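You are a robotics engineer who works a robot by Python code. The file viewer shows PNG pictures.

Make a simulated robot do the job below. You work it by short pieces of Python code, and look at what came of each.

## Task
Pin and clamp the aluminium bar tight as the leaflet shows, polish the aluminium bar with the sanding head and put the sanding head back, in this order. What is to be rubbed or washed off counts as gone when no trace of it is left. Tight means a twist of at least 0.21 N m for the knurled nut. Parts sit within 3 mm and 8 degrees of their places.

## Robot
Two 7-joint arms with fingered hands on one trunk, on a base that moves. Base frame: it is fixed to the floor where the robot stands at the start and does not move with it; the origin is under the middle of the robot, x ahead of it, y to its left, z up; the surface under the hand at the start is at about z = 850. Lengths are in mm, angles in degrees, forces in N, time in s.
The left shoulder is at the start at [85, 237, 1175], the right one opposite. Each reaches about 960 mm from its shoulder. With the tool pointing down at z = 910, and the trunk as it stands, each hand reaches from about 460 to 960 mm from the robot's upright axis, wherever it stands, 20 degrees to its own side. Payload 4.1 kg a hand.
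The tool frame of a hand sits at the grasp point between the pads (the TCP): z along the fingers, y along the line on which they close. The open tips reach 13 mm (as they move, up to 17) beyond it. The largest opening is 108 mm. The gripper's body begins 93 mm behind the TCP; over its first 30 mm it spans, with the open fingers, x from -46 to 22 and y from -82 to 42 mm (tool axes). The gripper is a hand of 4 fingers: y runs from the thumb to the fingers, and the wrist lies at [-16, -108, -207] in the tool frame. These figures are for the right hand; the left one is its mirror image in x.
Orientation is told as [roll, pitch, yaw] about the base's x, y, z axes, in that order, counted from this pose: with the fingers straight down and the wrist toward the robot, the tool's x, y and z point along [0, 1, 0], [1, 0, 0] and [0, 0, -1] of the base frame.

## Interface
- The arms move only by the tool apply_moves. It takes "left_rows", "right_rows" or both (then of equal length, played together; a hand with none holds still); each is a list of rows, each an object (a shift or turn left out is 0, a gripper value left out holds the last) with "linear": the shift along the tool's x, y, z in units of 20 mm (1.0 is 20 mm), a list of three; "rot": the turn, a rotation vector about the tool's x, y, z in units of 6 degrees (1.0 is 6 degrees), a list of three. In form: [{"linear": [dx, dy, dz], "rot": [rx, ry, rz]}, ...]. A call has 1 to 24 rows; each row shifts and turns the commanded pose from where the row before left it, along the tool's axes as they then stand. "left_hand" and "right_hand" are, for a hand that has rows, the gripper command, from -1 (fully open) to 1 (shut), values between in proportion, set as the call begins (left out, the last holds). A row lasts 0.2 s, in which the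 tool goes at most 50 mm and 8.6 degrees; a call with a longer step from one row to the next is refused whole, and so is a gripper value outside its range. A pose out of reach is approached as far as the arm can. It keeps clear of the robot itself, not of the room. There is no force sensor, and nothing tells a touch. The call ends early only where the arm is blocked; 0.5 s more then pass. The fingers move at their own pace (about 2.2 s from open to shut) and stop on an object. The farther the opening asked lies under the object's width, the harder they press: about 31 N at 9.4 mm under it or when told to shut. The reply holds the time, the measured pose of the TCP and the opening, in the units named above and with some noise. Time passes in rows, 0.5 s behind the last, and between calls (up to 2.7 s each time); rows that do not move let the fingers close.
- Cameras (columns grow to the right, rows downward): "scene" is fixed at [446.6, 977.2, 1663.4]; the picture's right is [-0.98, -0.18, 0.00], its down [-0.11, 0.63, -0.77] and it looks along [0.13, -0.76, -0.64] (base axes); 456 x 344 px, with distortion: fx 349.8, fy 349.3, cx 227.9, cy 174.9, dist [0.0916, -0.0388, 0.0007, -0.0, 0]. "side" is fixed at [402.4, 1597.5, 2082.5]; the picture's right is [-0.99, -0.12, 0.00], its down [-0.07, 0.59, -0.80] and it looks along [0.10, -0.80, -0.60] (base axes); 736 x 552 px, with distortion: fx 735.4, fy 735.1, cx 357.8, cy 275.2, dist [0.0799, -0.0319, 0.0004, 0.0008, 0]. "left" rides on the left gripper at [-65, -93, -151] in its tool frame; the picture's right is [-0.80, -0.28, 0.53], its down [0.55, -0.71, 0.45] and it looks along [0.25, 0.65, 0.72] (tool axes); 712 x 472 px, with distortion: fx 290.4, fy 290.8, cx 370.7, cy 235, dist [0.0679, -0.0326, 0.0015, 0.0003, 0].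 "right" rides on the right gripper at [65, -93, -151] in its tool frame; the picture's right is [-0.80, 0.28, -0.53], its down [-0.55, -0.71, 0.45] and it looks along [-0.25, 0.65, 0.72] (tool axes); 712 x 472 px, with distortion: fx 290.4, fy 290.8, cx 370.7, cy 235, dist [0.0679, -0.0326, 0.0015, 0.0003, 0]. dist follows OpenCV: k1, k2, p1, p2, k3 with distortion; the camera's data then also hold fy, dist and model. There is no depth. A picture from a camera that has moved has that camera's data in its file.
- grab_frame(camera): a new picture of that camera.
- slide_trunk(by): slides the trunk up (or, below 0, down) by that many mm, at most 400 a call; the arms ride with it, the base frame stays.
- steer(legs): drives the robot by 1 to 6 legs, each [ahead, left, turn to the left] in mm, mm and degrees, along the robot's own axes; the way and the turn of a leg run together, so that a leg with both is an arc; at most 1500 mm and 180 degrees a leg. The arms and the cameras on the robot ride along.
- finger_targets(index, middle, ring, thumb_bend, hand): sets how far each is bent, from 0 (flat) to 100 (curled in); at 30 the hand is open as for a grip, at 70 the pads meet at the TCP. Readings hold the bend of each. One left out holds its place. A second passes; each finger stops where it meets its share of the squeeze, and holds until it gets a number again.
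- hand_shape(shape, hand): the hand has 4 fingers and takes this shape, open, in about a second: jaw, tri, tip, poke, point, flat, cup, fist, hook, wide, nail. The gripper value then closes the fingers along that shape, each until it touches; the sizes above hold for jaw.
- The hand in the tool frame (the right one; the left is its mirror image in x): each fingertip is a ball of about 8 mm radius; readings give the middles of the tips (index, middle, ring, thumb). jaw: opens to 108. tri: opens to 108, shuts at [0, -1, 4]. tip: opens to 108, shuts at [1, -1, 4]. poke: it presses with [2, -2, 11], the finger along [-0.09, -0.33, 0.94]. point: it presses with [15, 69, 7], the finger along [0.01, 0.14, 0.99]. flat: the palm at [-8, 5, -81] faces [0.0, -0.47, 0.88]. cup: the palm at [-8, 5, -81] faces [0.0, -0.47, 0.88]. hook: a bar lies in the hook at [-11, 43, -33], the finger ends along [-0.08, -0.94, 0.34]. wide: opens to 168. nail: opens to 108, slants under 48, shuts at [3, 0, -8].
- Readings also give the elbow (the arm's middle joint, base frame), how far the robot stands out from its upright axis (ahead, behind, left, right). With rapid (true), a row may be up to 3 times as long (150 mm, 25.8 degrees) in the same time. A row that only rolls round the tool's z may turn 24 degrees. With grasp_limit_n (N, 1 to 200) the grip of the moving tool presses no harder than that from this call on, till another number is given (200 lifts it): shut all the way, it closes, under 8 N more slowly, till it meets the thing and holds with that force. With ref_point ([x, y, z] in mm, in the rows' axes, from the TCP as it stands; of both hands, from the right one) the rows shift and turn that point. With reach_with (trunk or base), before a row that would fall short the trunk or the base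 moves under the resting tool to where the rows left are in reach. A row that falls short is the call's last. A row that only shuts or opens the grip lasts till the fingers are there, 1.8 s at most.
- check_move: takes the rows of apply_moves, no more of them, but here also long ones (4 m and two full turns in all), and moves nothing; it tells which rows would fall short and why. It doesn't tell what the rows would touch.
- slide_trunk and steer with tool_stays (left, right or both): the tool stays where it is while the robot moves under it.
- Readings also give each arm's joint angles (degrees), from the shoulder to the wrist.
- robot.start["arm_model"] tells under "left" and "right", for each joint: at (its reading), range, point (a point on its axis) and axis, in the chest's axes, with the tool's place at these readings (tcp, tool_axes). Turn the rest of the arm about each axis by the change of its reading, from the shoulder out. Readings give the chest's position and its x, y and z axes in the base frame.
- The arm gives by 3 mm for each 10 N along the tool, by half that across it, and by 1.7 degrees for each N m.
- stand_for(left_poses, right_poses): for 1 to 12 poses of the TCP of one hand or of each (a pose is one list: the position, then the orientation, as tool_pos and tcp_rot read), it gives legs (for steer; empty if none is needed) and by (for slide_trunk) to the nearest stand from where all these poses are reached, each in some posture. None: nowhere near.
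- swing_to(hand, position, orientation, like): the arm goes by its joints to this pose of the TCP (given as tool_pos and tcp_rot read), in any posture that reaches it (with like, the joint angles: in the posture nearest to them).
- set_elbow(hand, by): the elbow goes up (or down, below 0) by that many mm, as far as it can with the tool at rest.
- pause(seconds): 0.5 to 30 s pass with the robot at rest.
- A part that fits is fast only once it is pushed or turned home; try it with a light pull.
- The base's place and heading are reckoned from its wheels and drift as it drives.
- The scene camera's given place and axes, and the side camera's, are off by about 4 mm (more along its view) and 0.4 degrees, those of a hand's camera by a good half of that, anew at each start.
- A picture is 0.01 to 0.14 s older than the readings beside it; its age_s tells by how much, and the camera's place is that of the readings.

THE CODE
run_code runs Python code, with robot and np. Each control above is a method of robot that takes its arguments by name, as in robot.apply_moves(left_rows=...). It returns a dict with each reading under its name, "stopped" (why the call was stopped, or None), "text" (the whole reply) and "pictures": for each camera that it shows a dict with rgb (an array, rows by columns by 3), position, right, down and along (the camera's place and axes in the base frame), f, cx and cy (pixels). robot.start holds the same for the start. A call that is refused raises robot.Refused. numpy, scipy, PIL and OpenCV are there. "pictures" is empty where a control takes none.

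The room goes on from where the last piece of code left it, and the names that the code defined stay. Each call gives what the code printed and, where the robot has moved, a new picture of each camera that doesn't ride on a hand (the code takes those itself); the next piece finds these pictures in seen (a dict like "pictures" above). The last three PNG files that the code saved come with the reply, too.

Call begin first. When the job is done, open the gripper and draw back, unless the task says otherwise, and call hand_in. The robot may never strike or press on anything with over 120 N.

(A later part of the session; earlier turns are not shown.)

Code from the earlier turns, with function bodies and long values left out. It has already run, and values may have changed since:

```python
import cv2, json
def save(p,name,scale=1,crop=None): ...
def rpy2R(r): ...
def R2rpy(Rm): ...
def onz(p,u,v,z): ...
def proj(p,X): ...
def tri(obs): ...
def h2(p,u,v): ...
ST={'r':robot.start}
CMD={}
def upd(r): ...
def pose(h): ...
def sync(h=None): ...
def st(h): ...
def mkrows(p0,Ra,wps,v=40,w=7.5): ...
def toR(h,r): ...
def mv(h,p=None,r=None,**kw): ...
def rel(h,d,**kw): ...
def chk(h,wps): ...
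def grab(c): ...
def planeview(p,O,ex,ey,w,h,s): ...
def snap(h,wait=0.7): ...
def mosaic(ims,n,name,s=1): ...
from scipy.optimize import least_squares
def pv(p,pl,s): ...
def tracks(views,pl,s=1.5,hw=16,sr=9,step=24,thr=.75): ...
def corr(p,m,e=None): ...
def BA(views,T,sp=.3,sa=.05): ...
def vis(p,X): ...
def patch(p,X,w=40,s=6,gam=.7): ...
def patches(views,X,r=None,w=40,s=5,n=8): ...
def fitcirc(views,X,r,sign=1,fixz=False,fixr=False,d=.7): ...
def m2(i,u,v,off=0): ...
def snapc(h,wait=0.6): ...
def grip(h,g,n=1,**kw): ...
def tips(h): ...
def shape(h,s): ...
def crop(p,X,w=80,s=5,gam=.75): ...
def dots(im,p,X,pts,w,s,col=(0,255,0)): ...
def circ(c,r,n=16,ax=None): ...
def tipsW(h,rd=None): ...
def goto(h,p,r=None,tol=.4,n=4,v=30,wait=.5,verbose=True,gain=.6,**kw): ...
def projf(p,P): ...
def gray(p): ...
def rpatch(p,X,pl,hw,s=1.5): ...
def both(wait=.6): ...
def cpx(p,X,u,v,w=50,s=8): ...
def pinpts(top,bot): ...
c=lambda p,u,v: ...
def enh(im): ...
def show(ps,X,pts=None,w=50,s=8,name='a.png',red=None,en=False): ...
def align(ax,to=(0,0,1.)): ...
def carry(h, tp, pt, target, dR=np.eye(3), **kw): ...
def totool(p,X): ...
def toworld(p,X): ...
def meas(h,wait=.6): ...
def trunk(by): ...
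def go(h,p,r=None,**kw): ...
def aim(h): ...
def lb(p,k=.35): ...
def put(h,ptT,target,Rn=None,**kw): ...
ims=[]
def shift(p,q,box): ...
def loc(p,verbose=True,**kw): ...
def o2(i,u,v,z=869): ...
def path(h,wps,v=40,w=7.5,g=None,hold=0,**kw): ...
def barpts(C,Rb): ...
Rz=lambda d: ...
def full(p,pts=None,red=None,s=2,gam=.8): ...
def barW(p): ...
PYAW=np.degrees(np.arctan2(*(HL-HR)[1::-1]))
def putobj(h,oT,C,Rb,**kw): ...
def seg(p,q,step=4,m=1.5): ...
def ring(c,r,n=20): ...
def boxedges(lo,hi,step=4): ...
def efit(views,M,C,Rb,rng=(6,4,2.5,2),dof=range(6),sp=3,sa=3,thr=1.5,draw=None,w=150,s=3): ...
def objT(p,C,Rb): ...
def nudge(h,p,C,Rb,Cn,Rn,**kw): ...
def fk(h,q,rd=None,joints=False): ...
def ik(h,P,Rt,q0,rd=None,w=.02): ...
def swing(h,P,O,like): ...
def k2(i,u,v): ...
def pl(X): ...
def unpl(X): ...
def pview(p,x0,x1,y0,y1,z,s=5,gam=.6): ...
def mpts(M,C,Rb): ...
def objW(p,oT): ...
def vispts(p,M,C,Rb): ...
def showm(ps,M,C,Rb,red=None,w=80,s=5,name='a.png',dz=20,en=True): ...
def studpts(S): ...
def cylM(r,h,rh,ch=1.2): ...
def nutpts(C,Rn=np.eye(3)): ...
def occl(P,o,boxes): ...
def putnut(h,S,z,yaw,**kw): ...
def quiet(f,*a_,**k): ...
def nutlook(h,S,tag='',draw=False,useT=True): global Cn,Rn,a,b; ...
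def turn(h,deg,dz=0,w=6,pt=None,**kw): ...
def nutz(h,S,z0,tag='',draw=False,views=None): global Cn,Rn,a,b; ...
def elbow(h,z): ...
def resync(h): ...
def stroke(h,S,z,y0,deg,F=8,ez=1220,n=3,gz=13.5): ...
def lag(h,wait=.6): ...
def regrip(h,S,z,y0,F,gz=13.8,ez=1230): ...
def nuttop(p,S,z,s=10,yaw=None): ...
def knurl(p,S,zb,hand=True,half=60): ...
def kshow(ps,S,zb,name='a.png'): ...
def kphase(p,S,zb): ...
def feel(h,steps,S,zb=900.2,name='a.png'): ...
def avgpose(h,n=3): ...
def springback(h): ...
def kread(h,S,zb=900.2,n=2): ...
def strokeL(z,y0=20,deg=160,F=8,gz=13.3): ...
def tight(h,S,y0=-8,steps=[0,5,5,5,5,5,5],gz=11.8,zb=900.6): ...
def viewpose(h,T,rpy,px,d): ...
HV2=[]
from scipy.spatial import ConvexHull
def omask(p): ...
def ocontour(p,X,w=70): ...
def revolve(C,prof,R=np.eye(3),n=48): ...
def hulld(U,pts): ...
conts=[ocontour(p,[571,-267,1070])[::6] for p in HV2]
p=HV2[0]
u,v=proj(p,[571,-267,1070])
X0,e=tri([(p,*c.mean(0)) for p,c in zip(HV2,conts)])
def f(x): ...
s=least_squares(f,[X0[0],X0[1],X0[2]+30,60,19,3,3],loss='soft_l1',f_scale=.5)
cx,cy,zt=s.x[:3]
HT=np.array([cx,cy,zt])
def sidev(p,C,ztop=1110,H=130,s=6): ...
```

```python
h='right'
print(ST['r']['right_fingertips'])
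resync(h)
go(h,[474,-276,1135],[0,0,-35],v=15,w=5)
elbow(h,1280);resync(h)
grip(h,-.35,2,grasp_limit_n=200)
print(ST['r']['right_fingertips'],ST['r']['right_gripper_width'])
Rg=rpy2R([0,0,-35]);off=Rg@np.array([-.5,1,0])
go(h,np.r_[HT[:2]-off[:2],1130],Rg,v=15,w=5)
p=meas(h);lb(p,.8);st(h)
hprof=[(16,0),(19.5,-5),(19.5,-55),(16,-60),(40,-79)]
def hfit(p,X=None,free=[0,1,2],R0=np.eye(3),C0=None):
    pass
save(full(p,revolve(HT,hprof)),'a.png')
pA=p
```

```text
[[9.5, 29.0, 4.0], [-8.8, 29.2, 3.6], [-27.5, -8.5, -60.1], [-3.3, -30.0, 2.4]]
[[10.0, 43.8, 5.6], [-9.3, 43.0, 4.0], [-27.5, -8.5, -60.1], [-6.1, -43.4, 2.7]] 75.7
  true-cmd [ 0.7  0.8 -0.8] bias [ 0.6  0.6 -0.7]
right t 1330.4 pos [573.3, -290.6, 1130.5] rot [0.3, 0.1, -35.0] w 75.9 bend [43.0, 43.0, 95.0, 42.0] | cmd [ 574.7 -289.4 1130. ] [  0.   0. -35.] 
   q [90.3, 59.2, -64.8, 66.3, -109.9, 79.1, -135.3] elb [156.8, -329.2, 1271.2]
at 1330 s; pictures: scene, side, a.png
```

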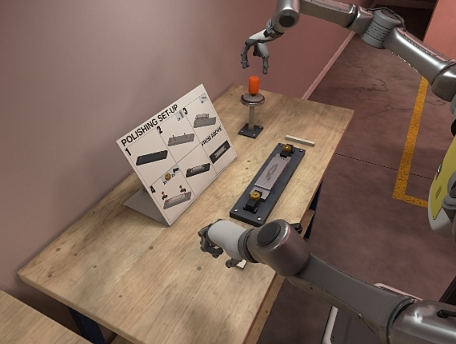

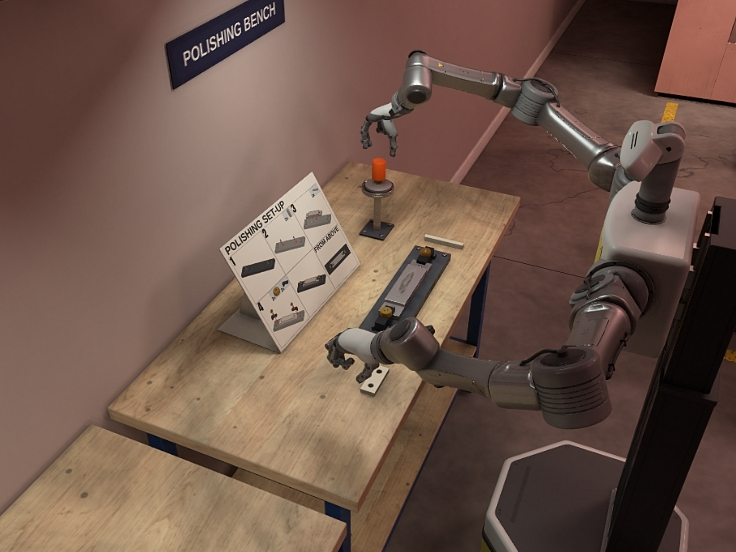

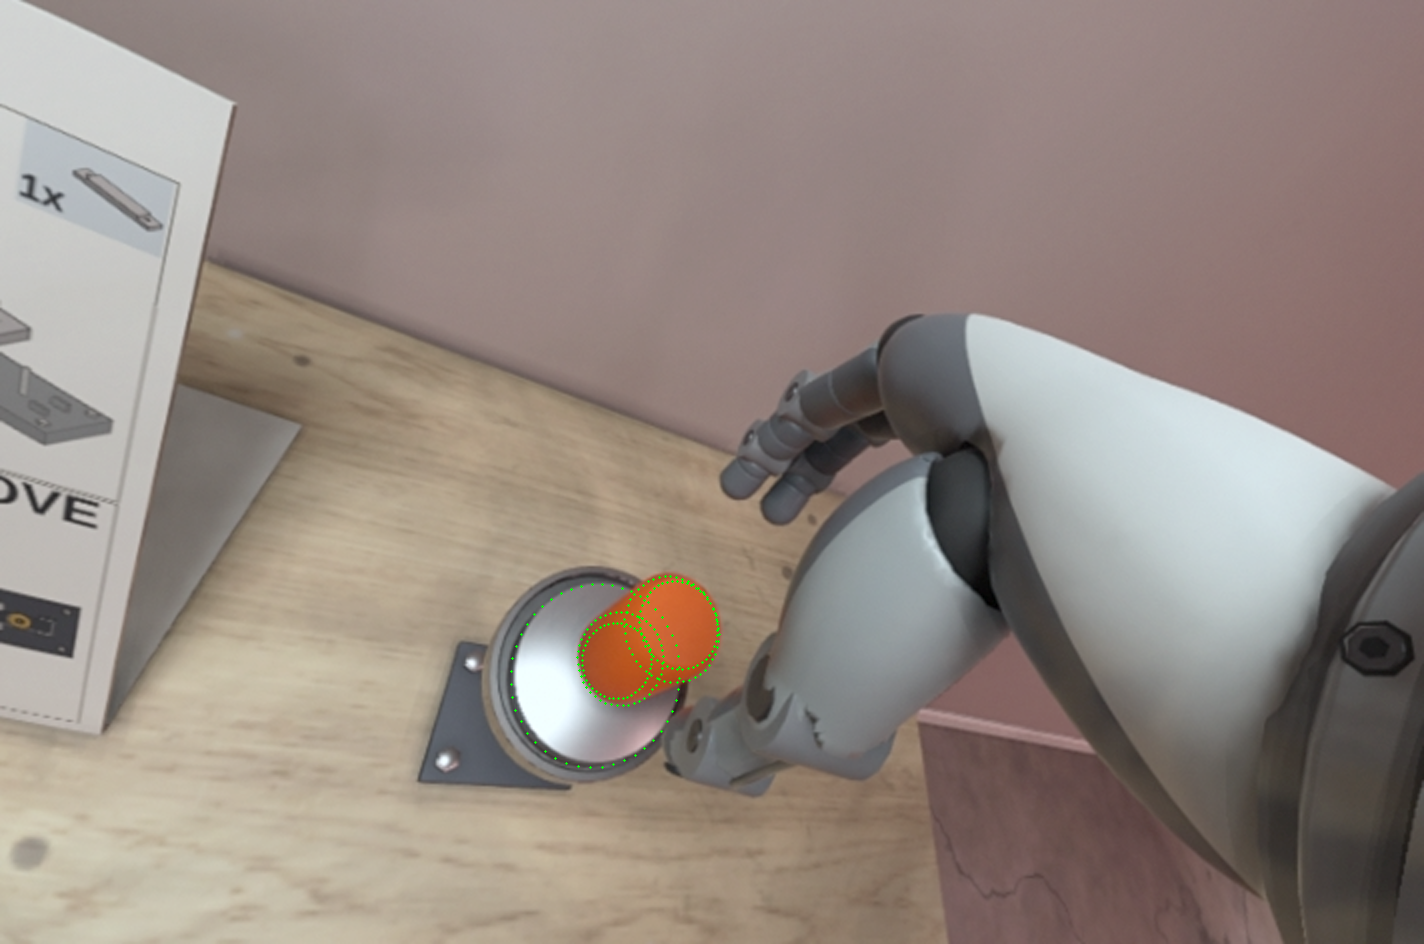

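```python
go(h,np.r_[HT[:2]-off[:2],1075],Rg,v=8)
p1=meas(h);lb(p1,.6)
go(h,np.r_[HT[:2]-off[:2],1050],Rg,v=5)
p2=meas(h);lb(p2,.6);st(h)
def hcrop(p,C,R=np.eye(3),w=100,s=4,prof=None):
    X=C+R@[0,0,-45];return dots(crop(p,X,w,s),p,X,revolve(C,prof or hprof,R,32),w,s)
mosaic([hcrop(p1,HT),hcrop(p2,HT)],2,'a.png')
```

```text
true-cmd [ 0.5 -1.3 -0.7] bias [ 0.5 -0.5 -0.7]
  true-cmd [ 1.8 -0.9 -1.4] bias [ 1.3 -0.8 -1.1]
right t 1335.5 pos [573.6, -290.6, 1048.9] rot [0.3, 0.1, -35.0] w 75.9 bend [43.0, 43.0, 95.0, 42.0] | cmd [ 574.2 -288.9 1050.7] [  0.   0. -35.] 
   q [84.0, 59.1, -66.6, 70.4, -112.8, 73.2, -130.5] elb [153.4, -340.1, 1234.8]
at 1336 s; pictures: scene, side, a.png
```

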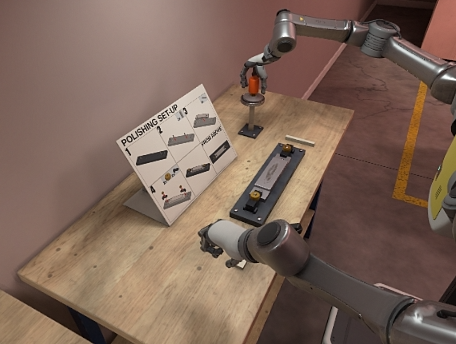

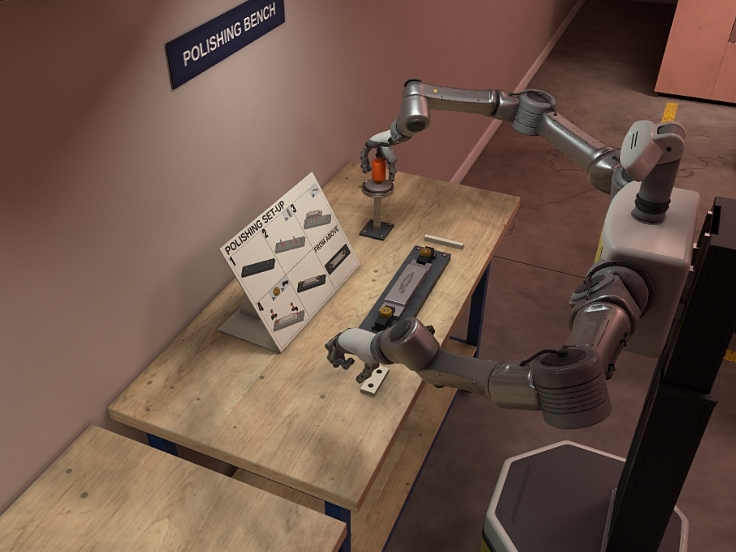

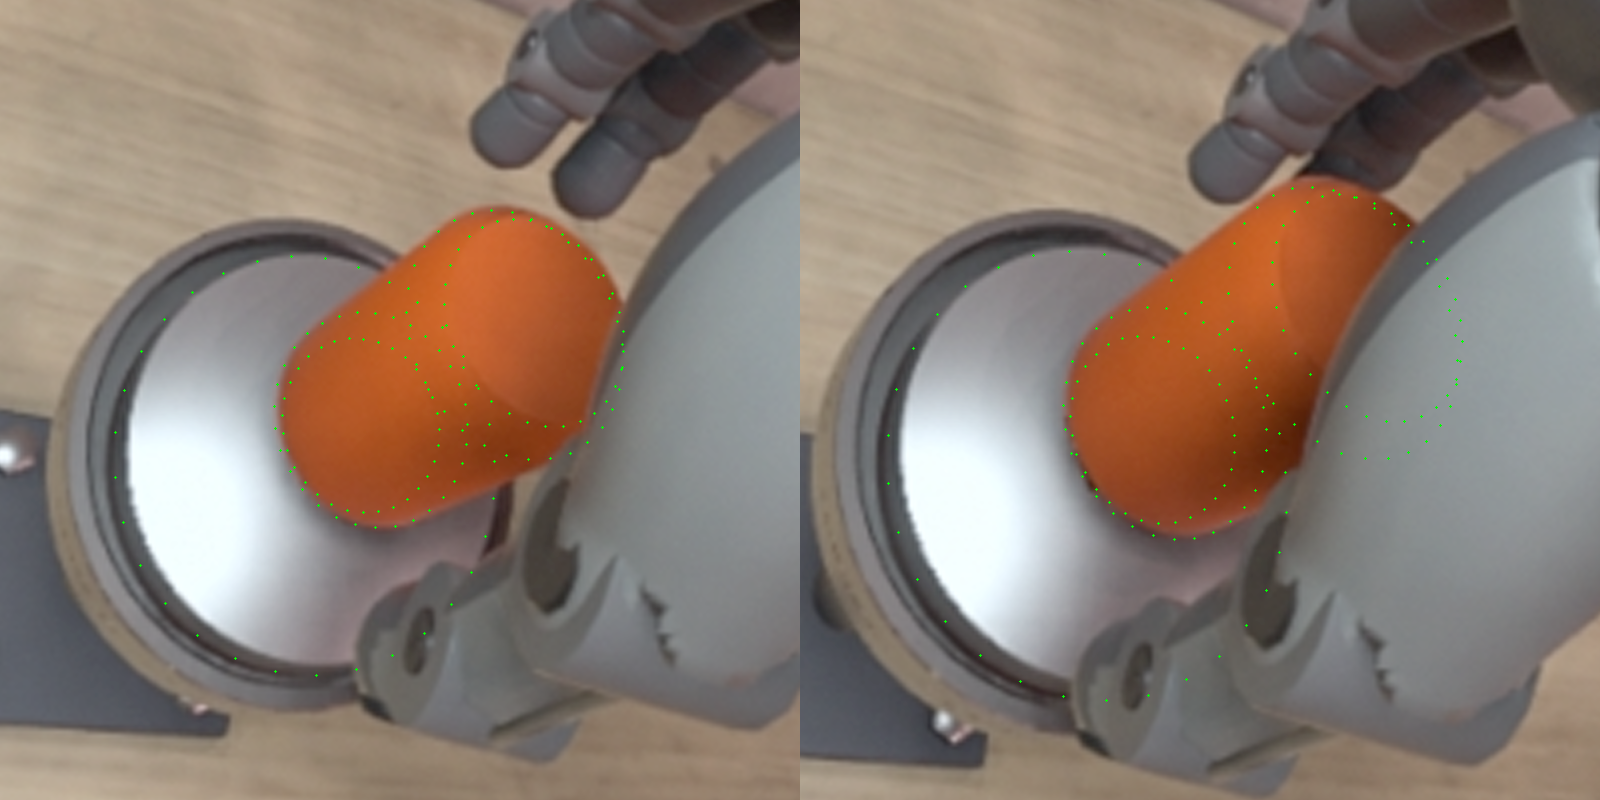

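```python
grip(h,1,2,grasp_limit_n=7);upd(robot.pause(seconds=1.5));print(ST['r']['right_gripper_width'],ST['r']['right_fingertips'])
p3=meas(h)
grip(h,1,2,grasp_limit_n=200);upd(robot.pause(seconds=1.));print(ST['r']['right_gripper_width'],ST['r']['right_fingertips'])
p4=meas(h);st(h);print(p3['tp'],p4['tp'],R2rpy(p4['tR']))
PICK=dict(cmd=[CMD[h][0].copy(),CMD[h][1].copy()],p_open=p2,p_shut=p4,q=ST['r']['right_joint angles'])
mosaic([hcrop(p3,HT),hcrop(p4,HT)],2,'a.png')
```

```text
32.9 [[10.0, 22.2, 4.0], [-8.3, 24.2, 3.7], [-26.6, -6.4, -69.1], [-1.7, -27.0, 3.3]]
29.8 [[10.0, 22.2, 4.0], [-9.5, 22.9, 4.4], [-27.0, -5.5, -71.1], [-2.2, -25.7, 3.0]]
right t 1342.8 pos [573.8, -290.4, 1051.3] rot [0.3, 0.1, -35.0] w 29.8 bend [59.0, 59.0, 100.0, 56.0] | cmd [ 574.2 -288.9 1050.7] [  0.   0. -35.] 
   q [84.0, 59.2, -66.5, 70.5, -112.8, 73.2, -130.5] elb [154.9, -340.4, 1238.5]
[ 575.8 -290.  1049.2] [ 575.  -290.1 1048.9] [  0.5   0.2 -34.8]
at 1343 s; pictures: scene, side, a.png
```

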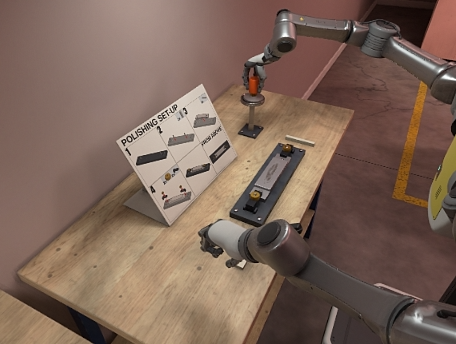

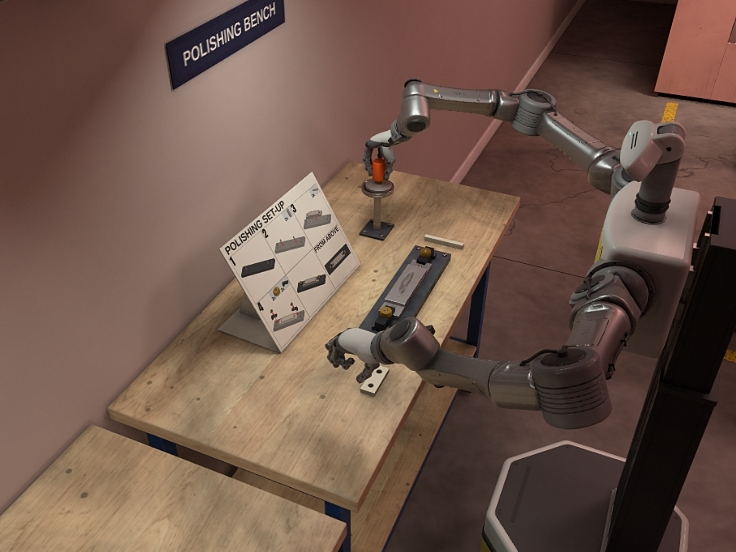

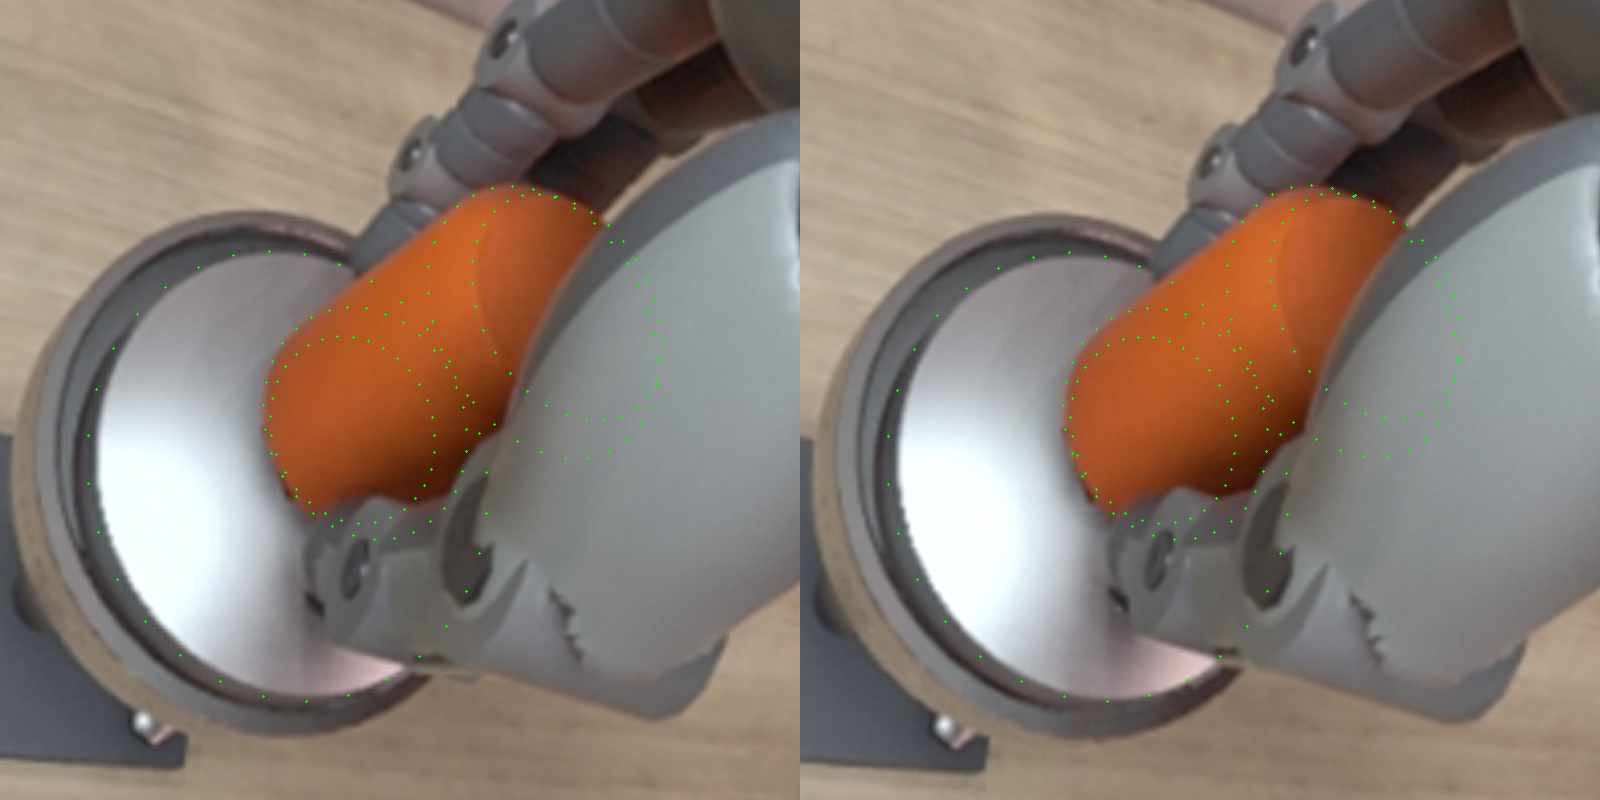

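```python
hT=totool(p4,HT);hR=p4['tR'].T   # head in tool frame
rel(h,[0,0,6],v=2);p5=meas(h)
rel(h,[0,0,34],v=5);p6=meas(h);st(h)
print(hT,p5['tp'],p6['tp'])
mosaic([hcrop(p,toworld(p,hT),p['tR']@hR) for p in (p5,p6)],2,'a.png')
q=robot.grab_frame(camera='side')['pictures']['side'];save(q['rgb'][110:250,320:440],'b.png',6)
```

```text
right t 1347.0 pos [574.0, -292.3, 1089.9] rot [0.3, 0.1, -35.0] w 25.1 bend [59.0, 60.0, 100.0, 56.0] | cmd [ 574.2 -288.9 1090.7] [  0.   0. -35.] 
   q [87.3, 59.4, -65.7, 68.6, -111.1, 76.2, -132.9] elb [151.9, -334.4, 1254.6]
[  0.2   0.3 -41.4] [ 575.9 -290.3 1054.8] [ 575.7 -290.3 1090.1]
at 1347 s; pictures: scene, side, a.png, b.png
```

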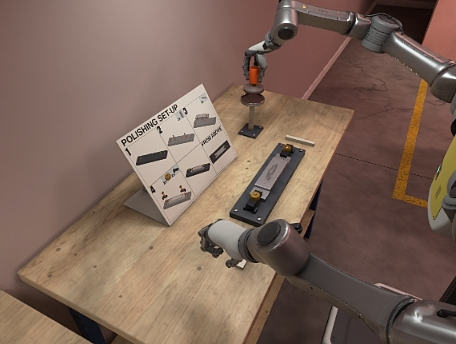

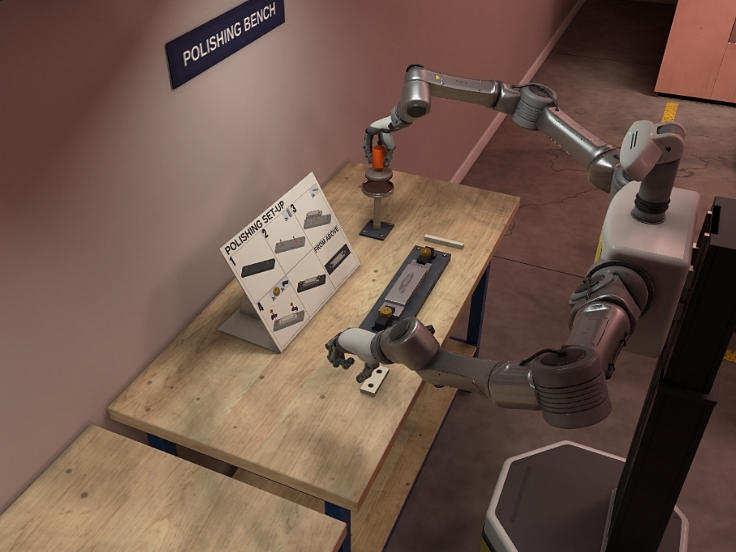

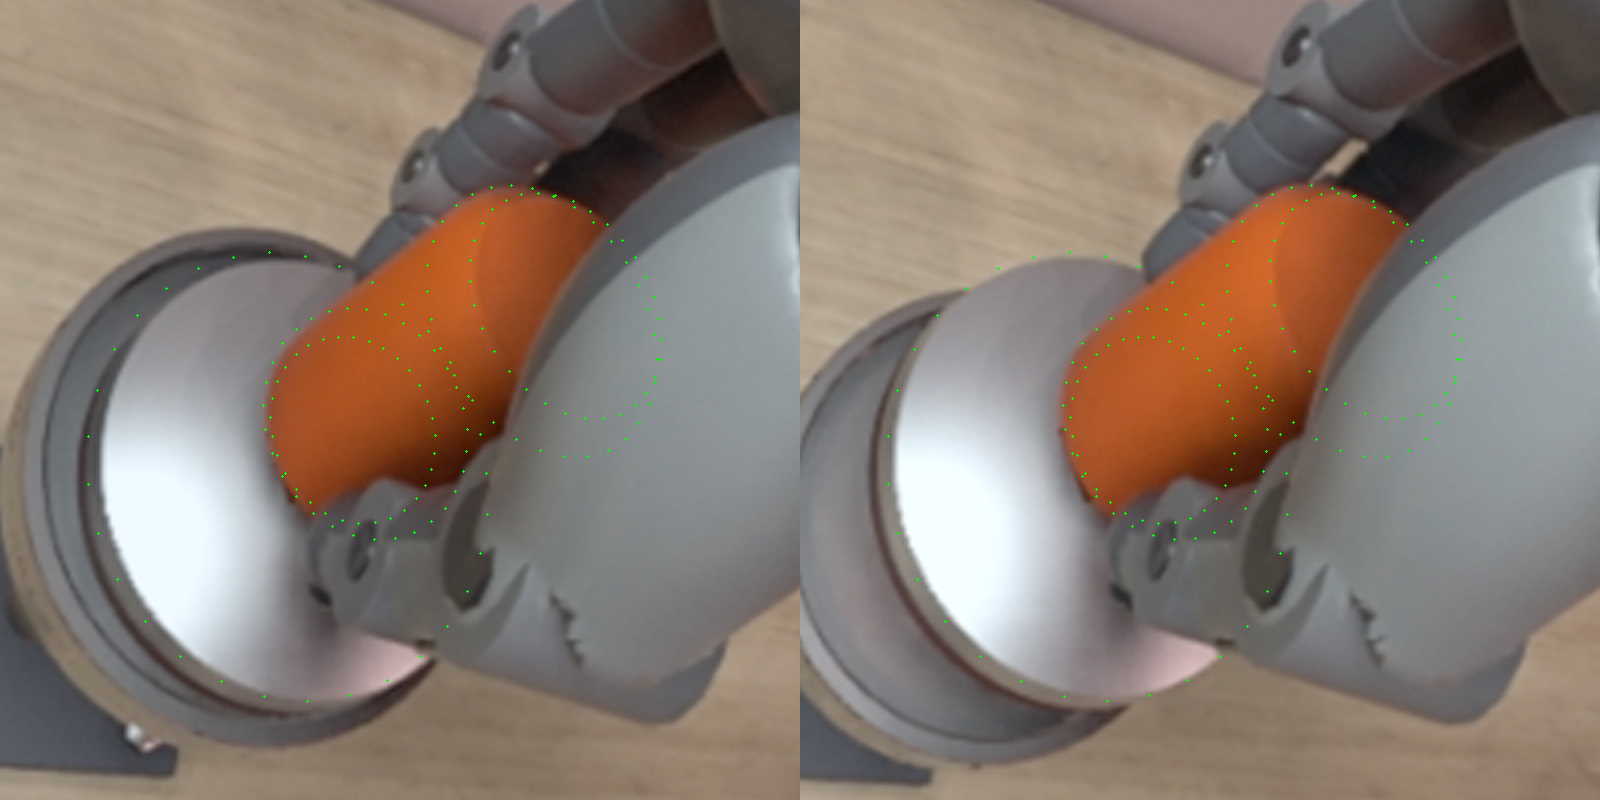

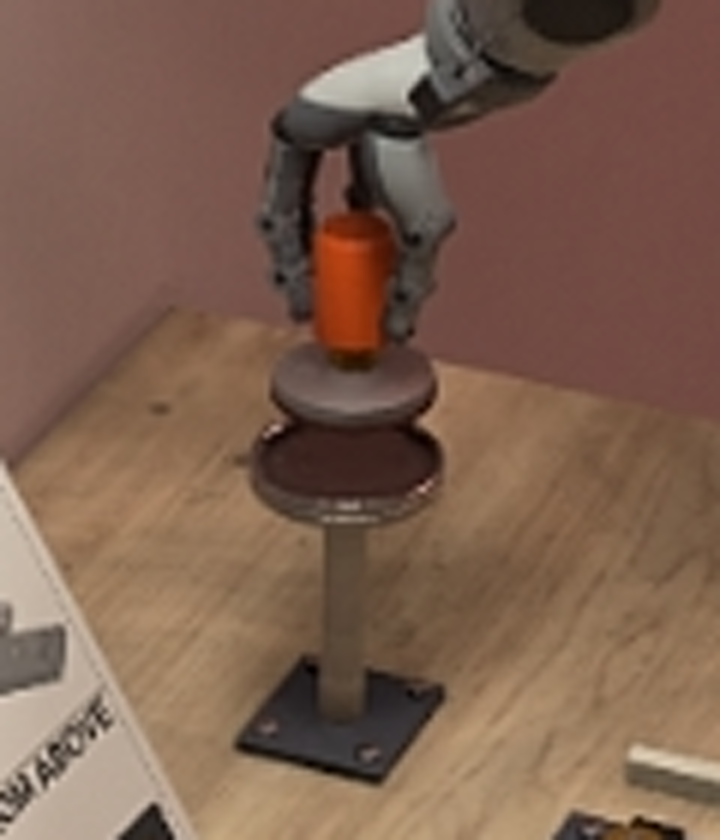

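```python
for i in range(4):
    upd(robot.pause(seconds=1.5));print(ST['r']['right_gripper_width'],ST['r']['right_fingertips'])
p7=meas(h)
mosaic([hcrop(p,toworld(p,hT),p['tR']@hR) for p in (p6,p7)],2,'a.png')
```

```text
25.1 [[10.0, 21.4, 6.5], [-8.1, 21.9, 3.6], [-27.0, -5.5, -71.1], [-2.3, -25.6, 2.9]]
25.1 [[10.0, 21.4, 6.5], [-8.1, 21.9, 3.6], [-27.0, -5.5, -71.1], [-2.3, -25.6, 2.9]]
25.1 [[10.0, 21.4, 6.5], [-8.1, 21.9, 3.6], [-27.0, -5.5, -71.1], [-2.3, -25.6, 2.9]]
25.1 [[10.0, 21.4, 6.5], [-8.1, 21.9, 3.6], [-27.0, -5.5, -71.1], [-2.3, -25.6, 2.9]]
at 1354 s; pictures: scene, side, a.png
```

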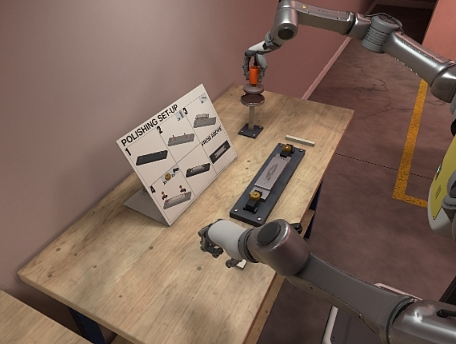

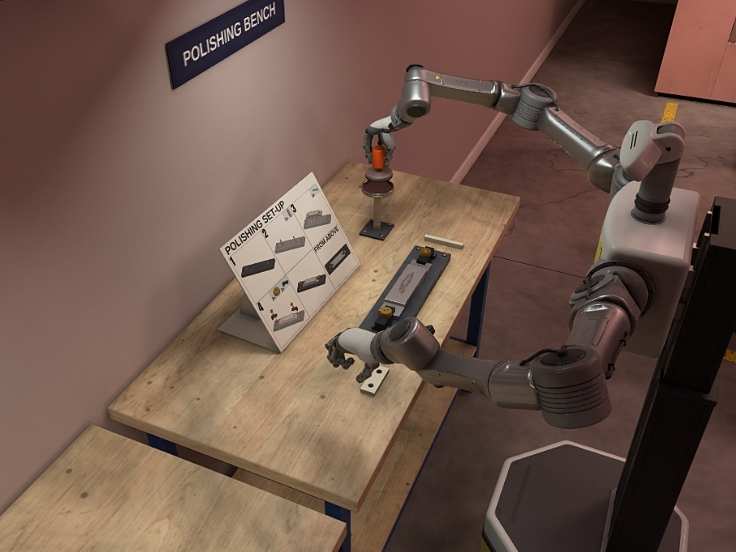

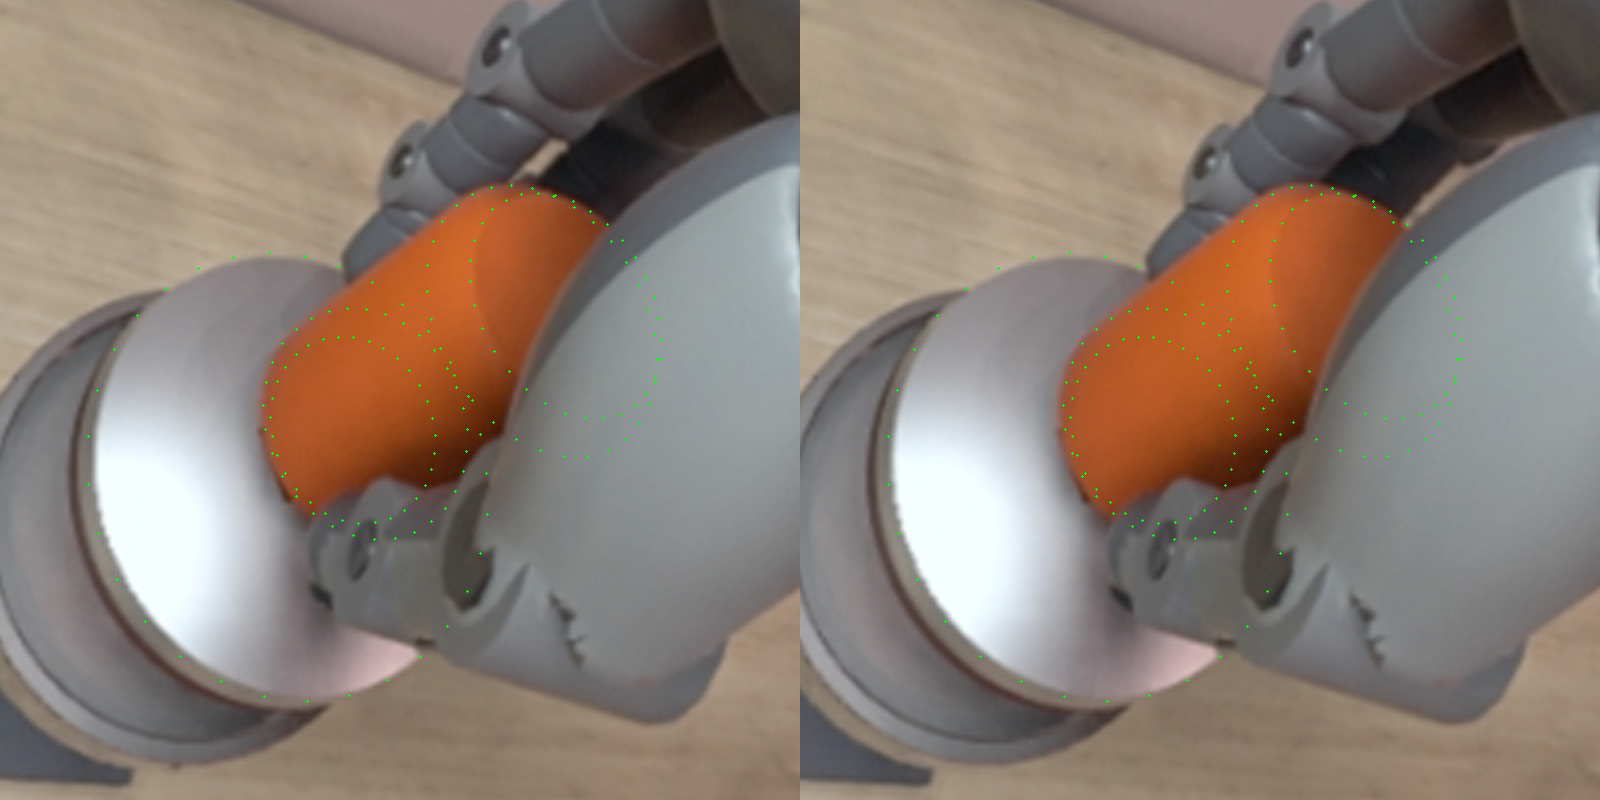

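```python
rel(h,[-90,30,0],v=12)
go(h,[466.6,26.5,1020],[0,0,-45],v=18,w=3)
st(h);p8=resync(h)
YP=PYAW-180
r_=chk(h,[(unpl([0,0,140]),[0,0,YP]),(unpl([60,0,76]),[0,0,YP]),(unpl([-60,0,76]),[0,0,YP])])
resync('left');go('left',[545,300,975],[0,-15,-15],v=25)
a,b=both()
save(full(a,revolve(toworld(b,hT),hprof,b['tR']@hR,24)),'a.png')
save(hcrop(b,toworld(b,hT),b['tR']@hR),'b.png')
```

```text
right t 1359.6 pos [464.3, 28.0, 1022.6] rot [0.5, 0.2, -44.9] w 25.1 bend [59.0, 60.0, 100.0, 56.0] | cmd [ 465.3   27.3 1021.1] [  0.   0. -45.] 
   q [97.1, 38.0, -76.0, 100.6, -112.9, 99.6, -71.9] elb [254.5, -221.3, 1276.4]
every row is in reach
right fingertips at the last pose, as now bent (base frame): [[450.0, -56.0, 944.0], [432.0, -51.0, 945.0], [423.0, -20.0, 1020.0], [453.0, -8.0, 946.0]]
loc left tcp [545.3 300.3 977.3] [  0.4 -15.2 -15.4] true-cmd [0.3 0.3 2.3] true-read [ 0.3 -0.7 -0.2]
loc right tcp [ 466.1   27.4 1022.3] [  0.4   0.2 -44.9] true-cmd [-0.1 -0.5 -0. ] true-read [ 1.8 -0.3 -0.1]
at 1363 s; pictures: scene, side, a.png, b.png
```

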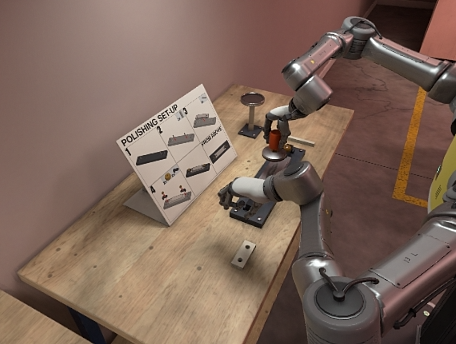

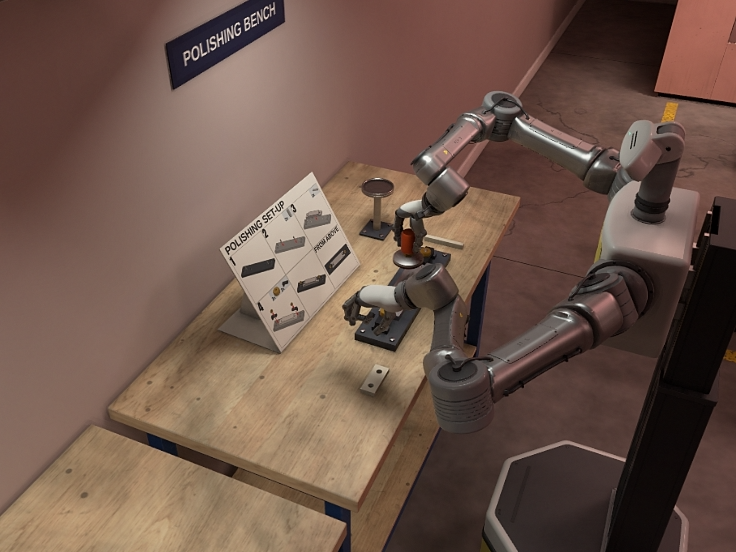

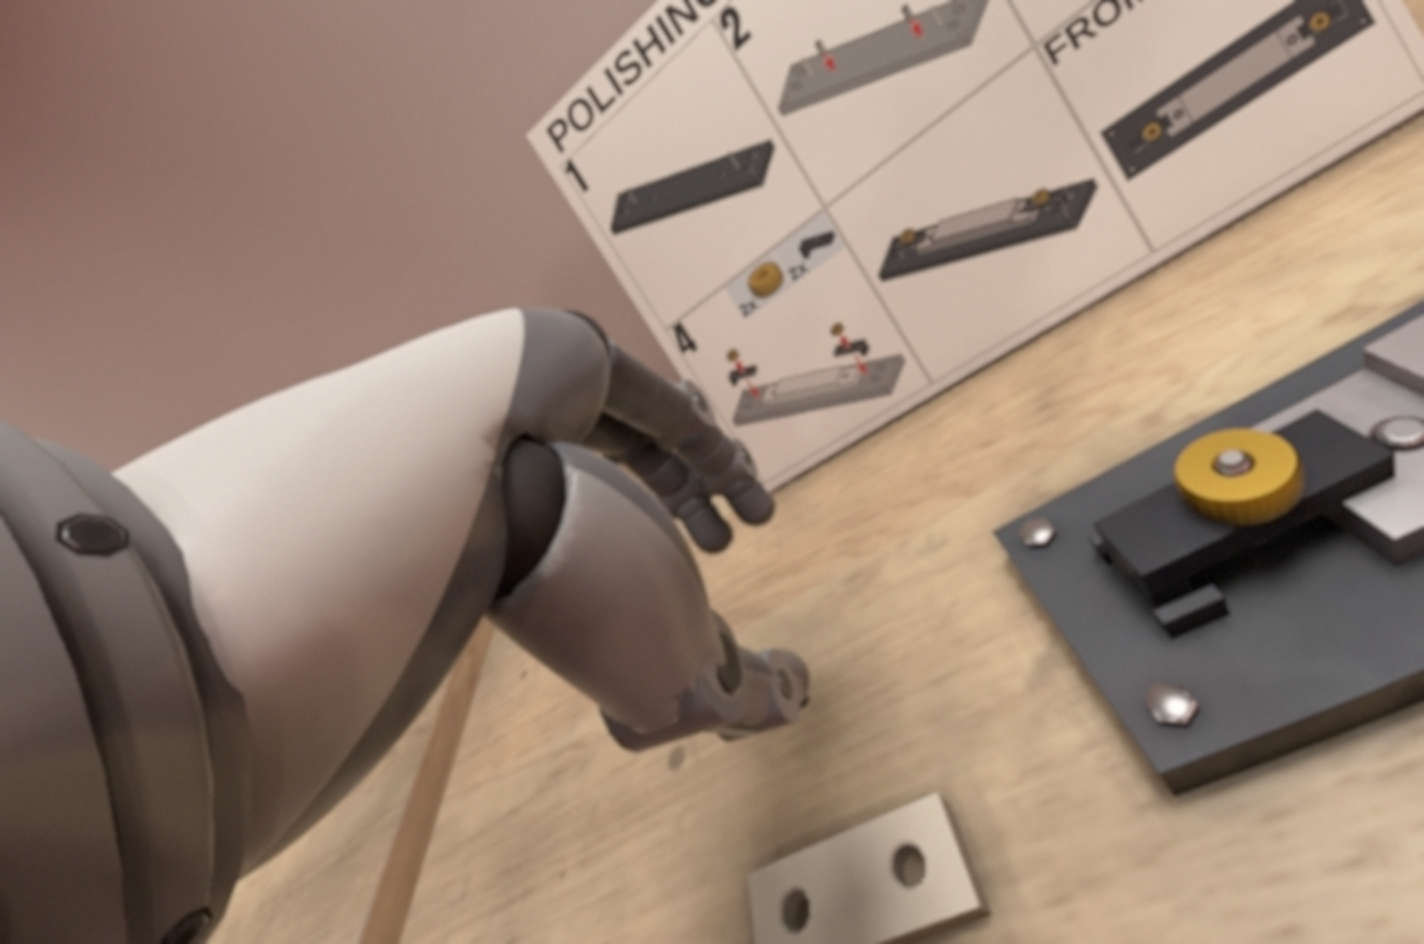

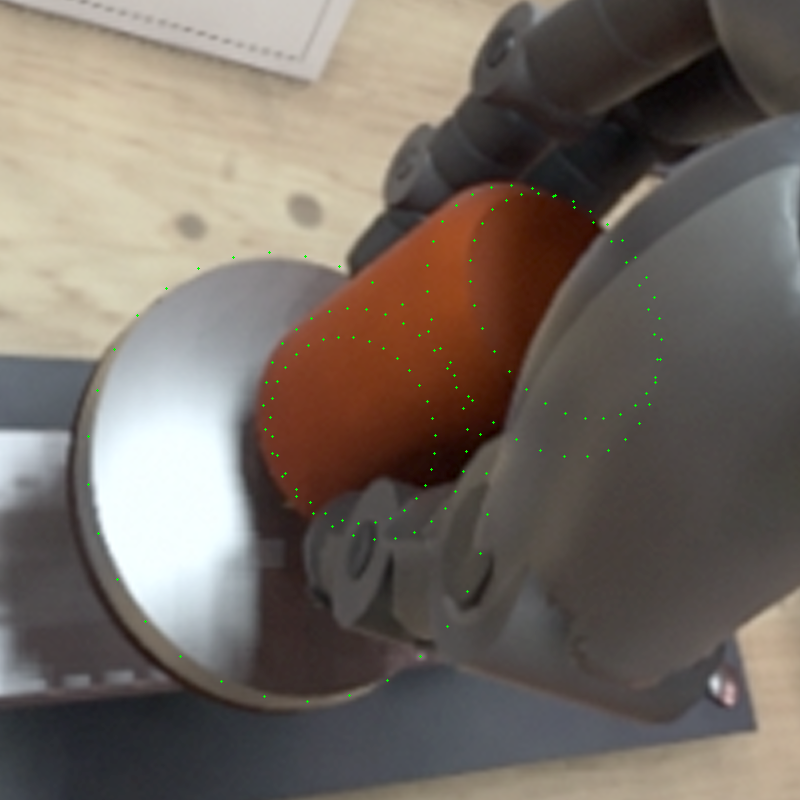

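```python
Pl=viewpose('left',np.array([466,26,930.]),[0,-25,-60],(500,200),430);print(Pl)
r_=chk('left',[(Pl,[0,-25,-60])])
```

```text
[ 472.2  276.1 1050.8]
every row is in reach
left fingertips at the last pose, as now bent (base frame): [[477.0, 248.0, 1061.0], [493.0, 258.0, 1061.0], [478.0, 319.0, 1104.0], [460.0, 300.0, 1037.0]]
at 1363 s; pictures: scene, side
```

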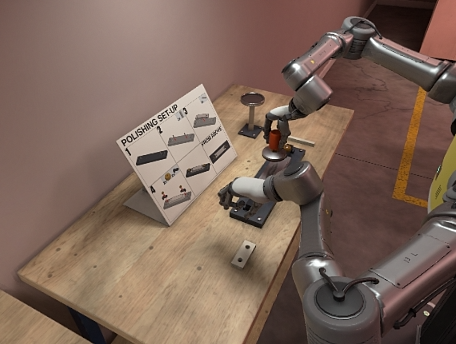

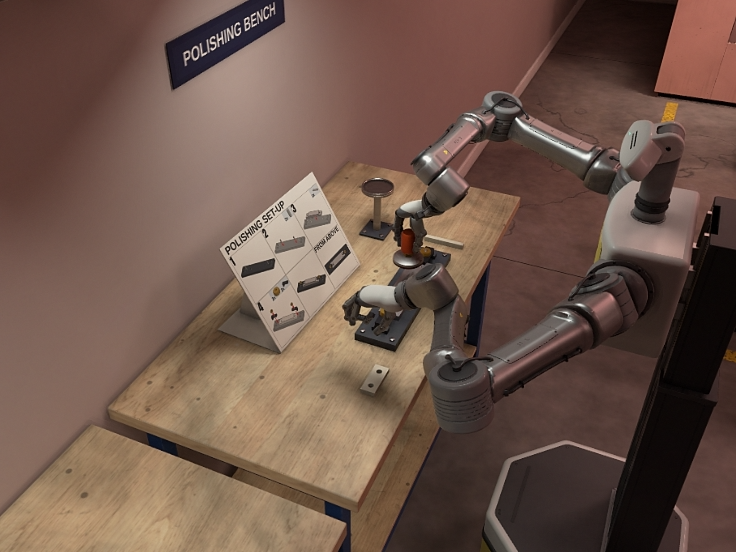

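```python
go('left',[540,345,985],[0,-30,-60],v=20,w=5);st('left')
go(h,unpl([0,0,135]),[0,0,YP],v=15,w=4);st(h)
a,b=quiet(both);lb(b,.8)
save(full(a,revolve(toworld(b,hT),hprof,b['tR']@hR,24)),'a.png')
save(full(b),'b.png')
```

```text
left t 1366.7 pos [538.9, 344.5, 987.4] rot [0.0, -30.3, -60.1] w 43.1 bend [54.0, 54.0, 95.0, 54.0] | cmd [540. 345. 985.] [  0. -30. -60.] 
   q [24.9, 93.9, -48.2, 121.2, -1.4, 5.2, 80.4] elb [228.4, 765.0, 1191.8]
right t 1370.4 pos [465.2, 25.6, 1007.7] rot [0.1, -0.1, -107.3] w 25.1 bend [59.0, 60.0, 100.0, 56.0] | cmd [ 466.6   26.5 1008. ] [   0.     0.  -107.2] 
   q [113.4, 23.9, -107.3, 74.3, -72.9, 101.0, -27.3] elb [277.3, -105.6, 1338.5]
  true-cmd [-1.2 -0.6 -0.4] bias [-1.  -0.4 -0.3]
at 1371 s; pictures: scene, side, a.png, b.png
```

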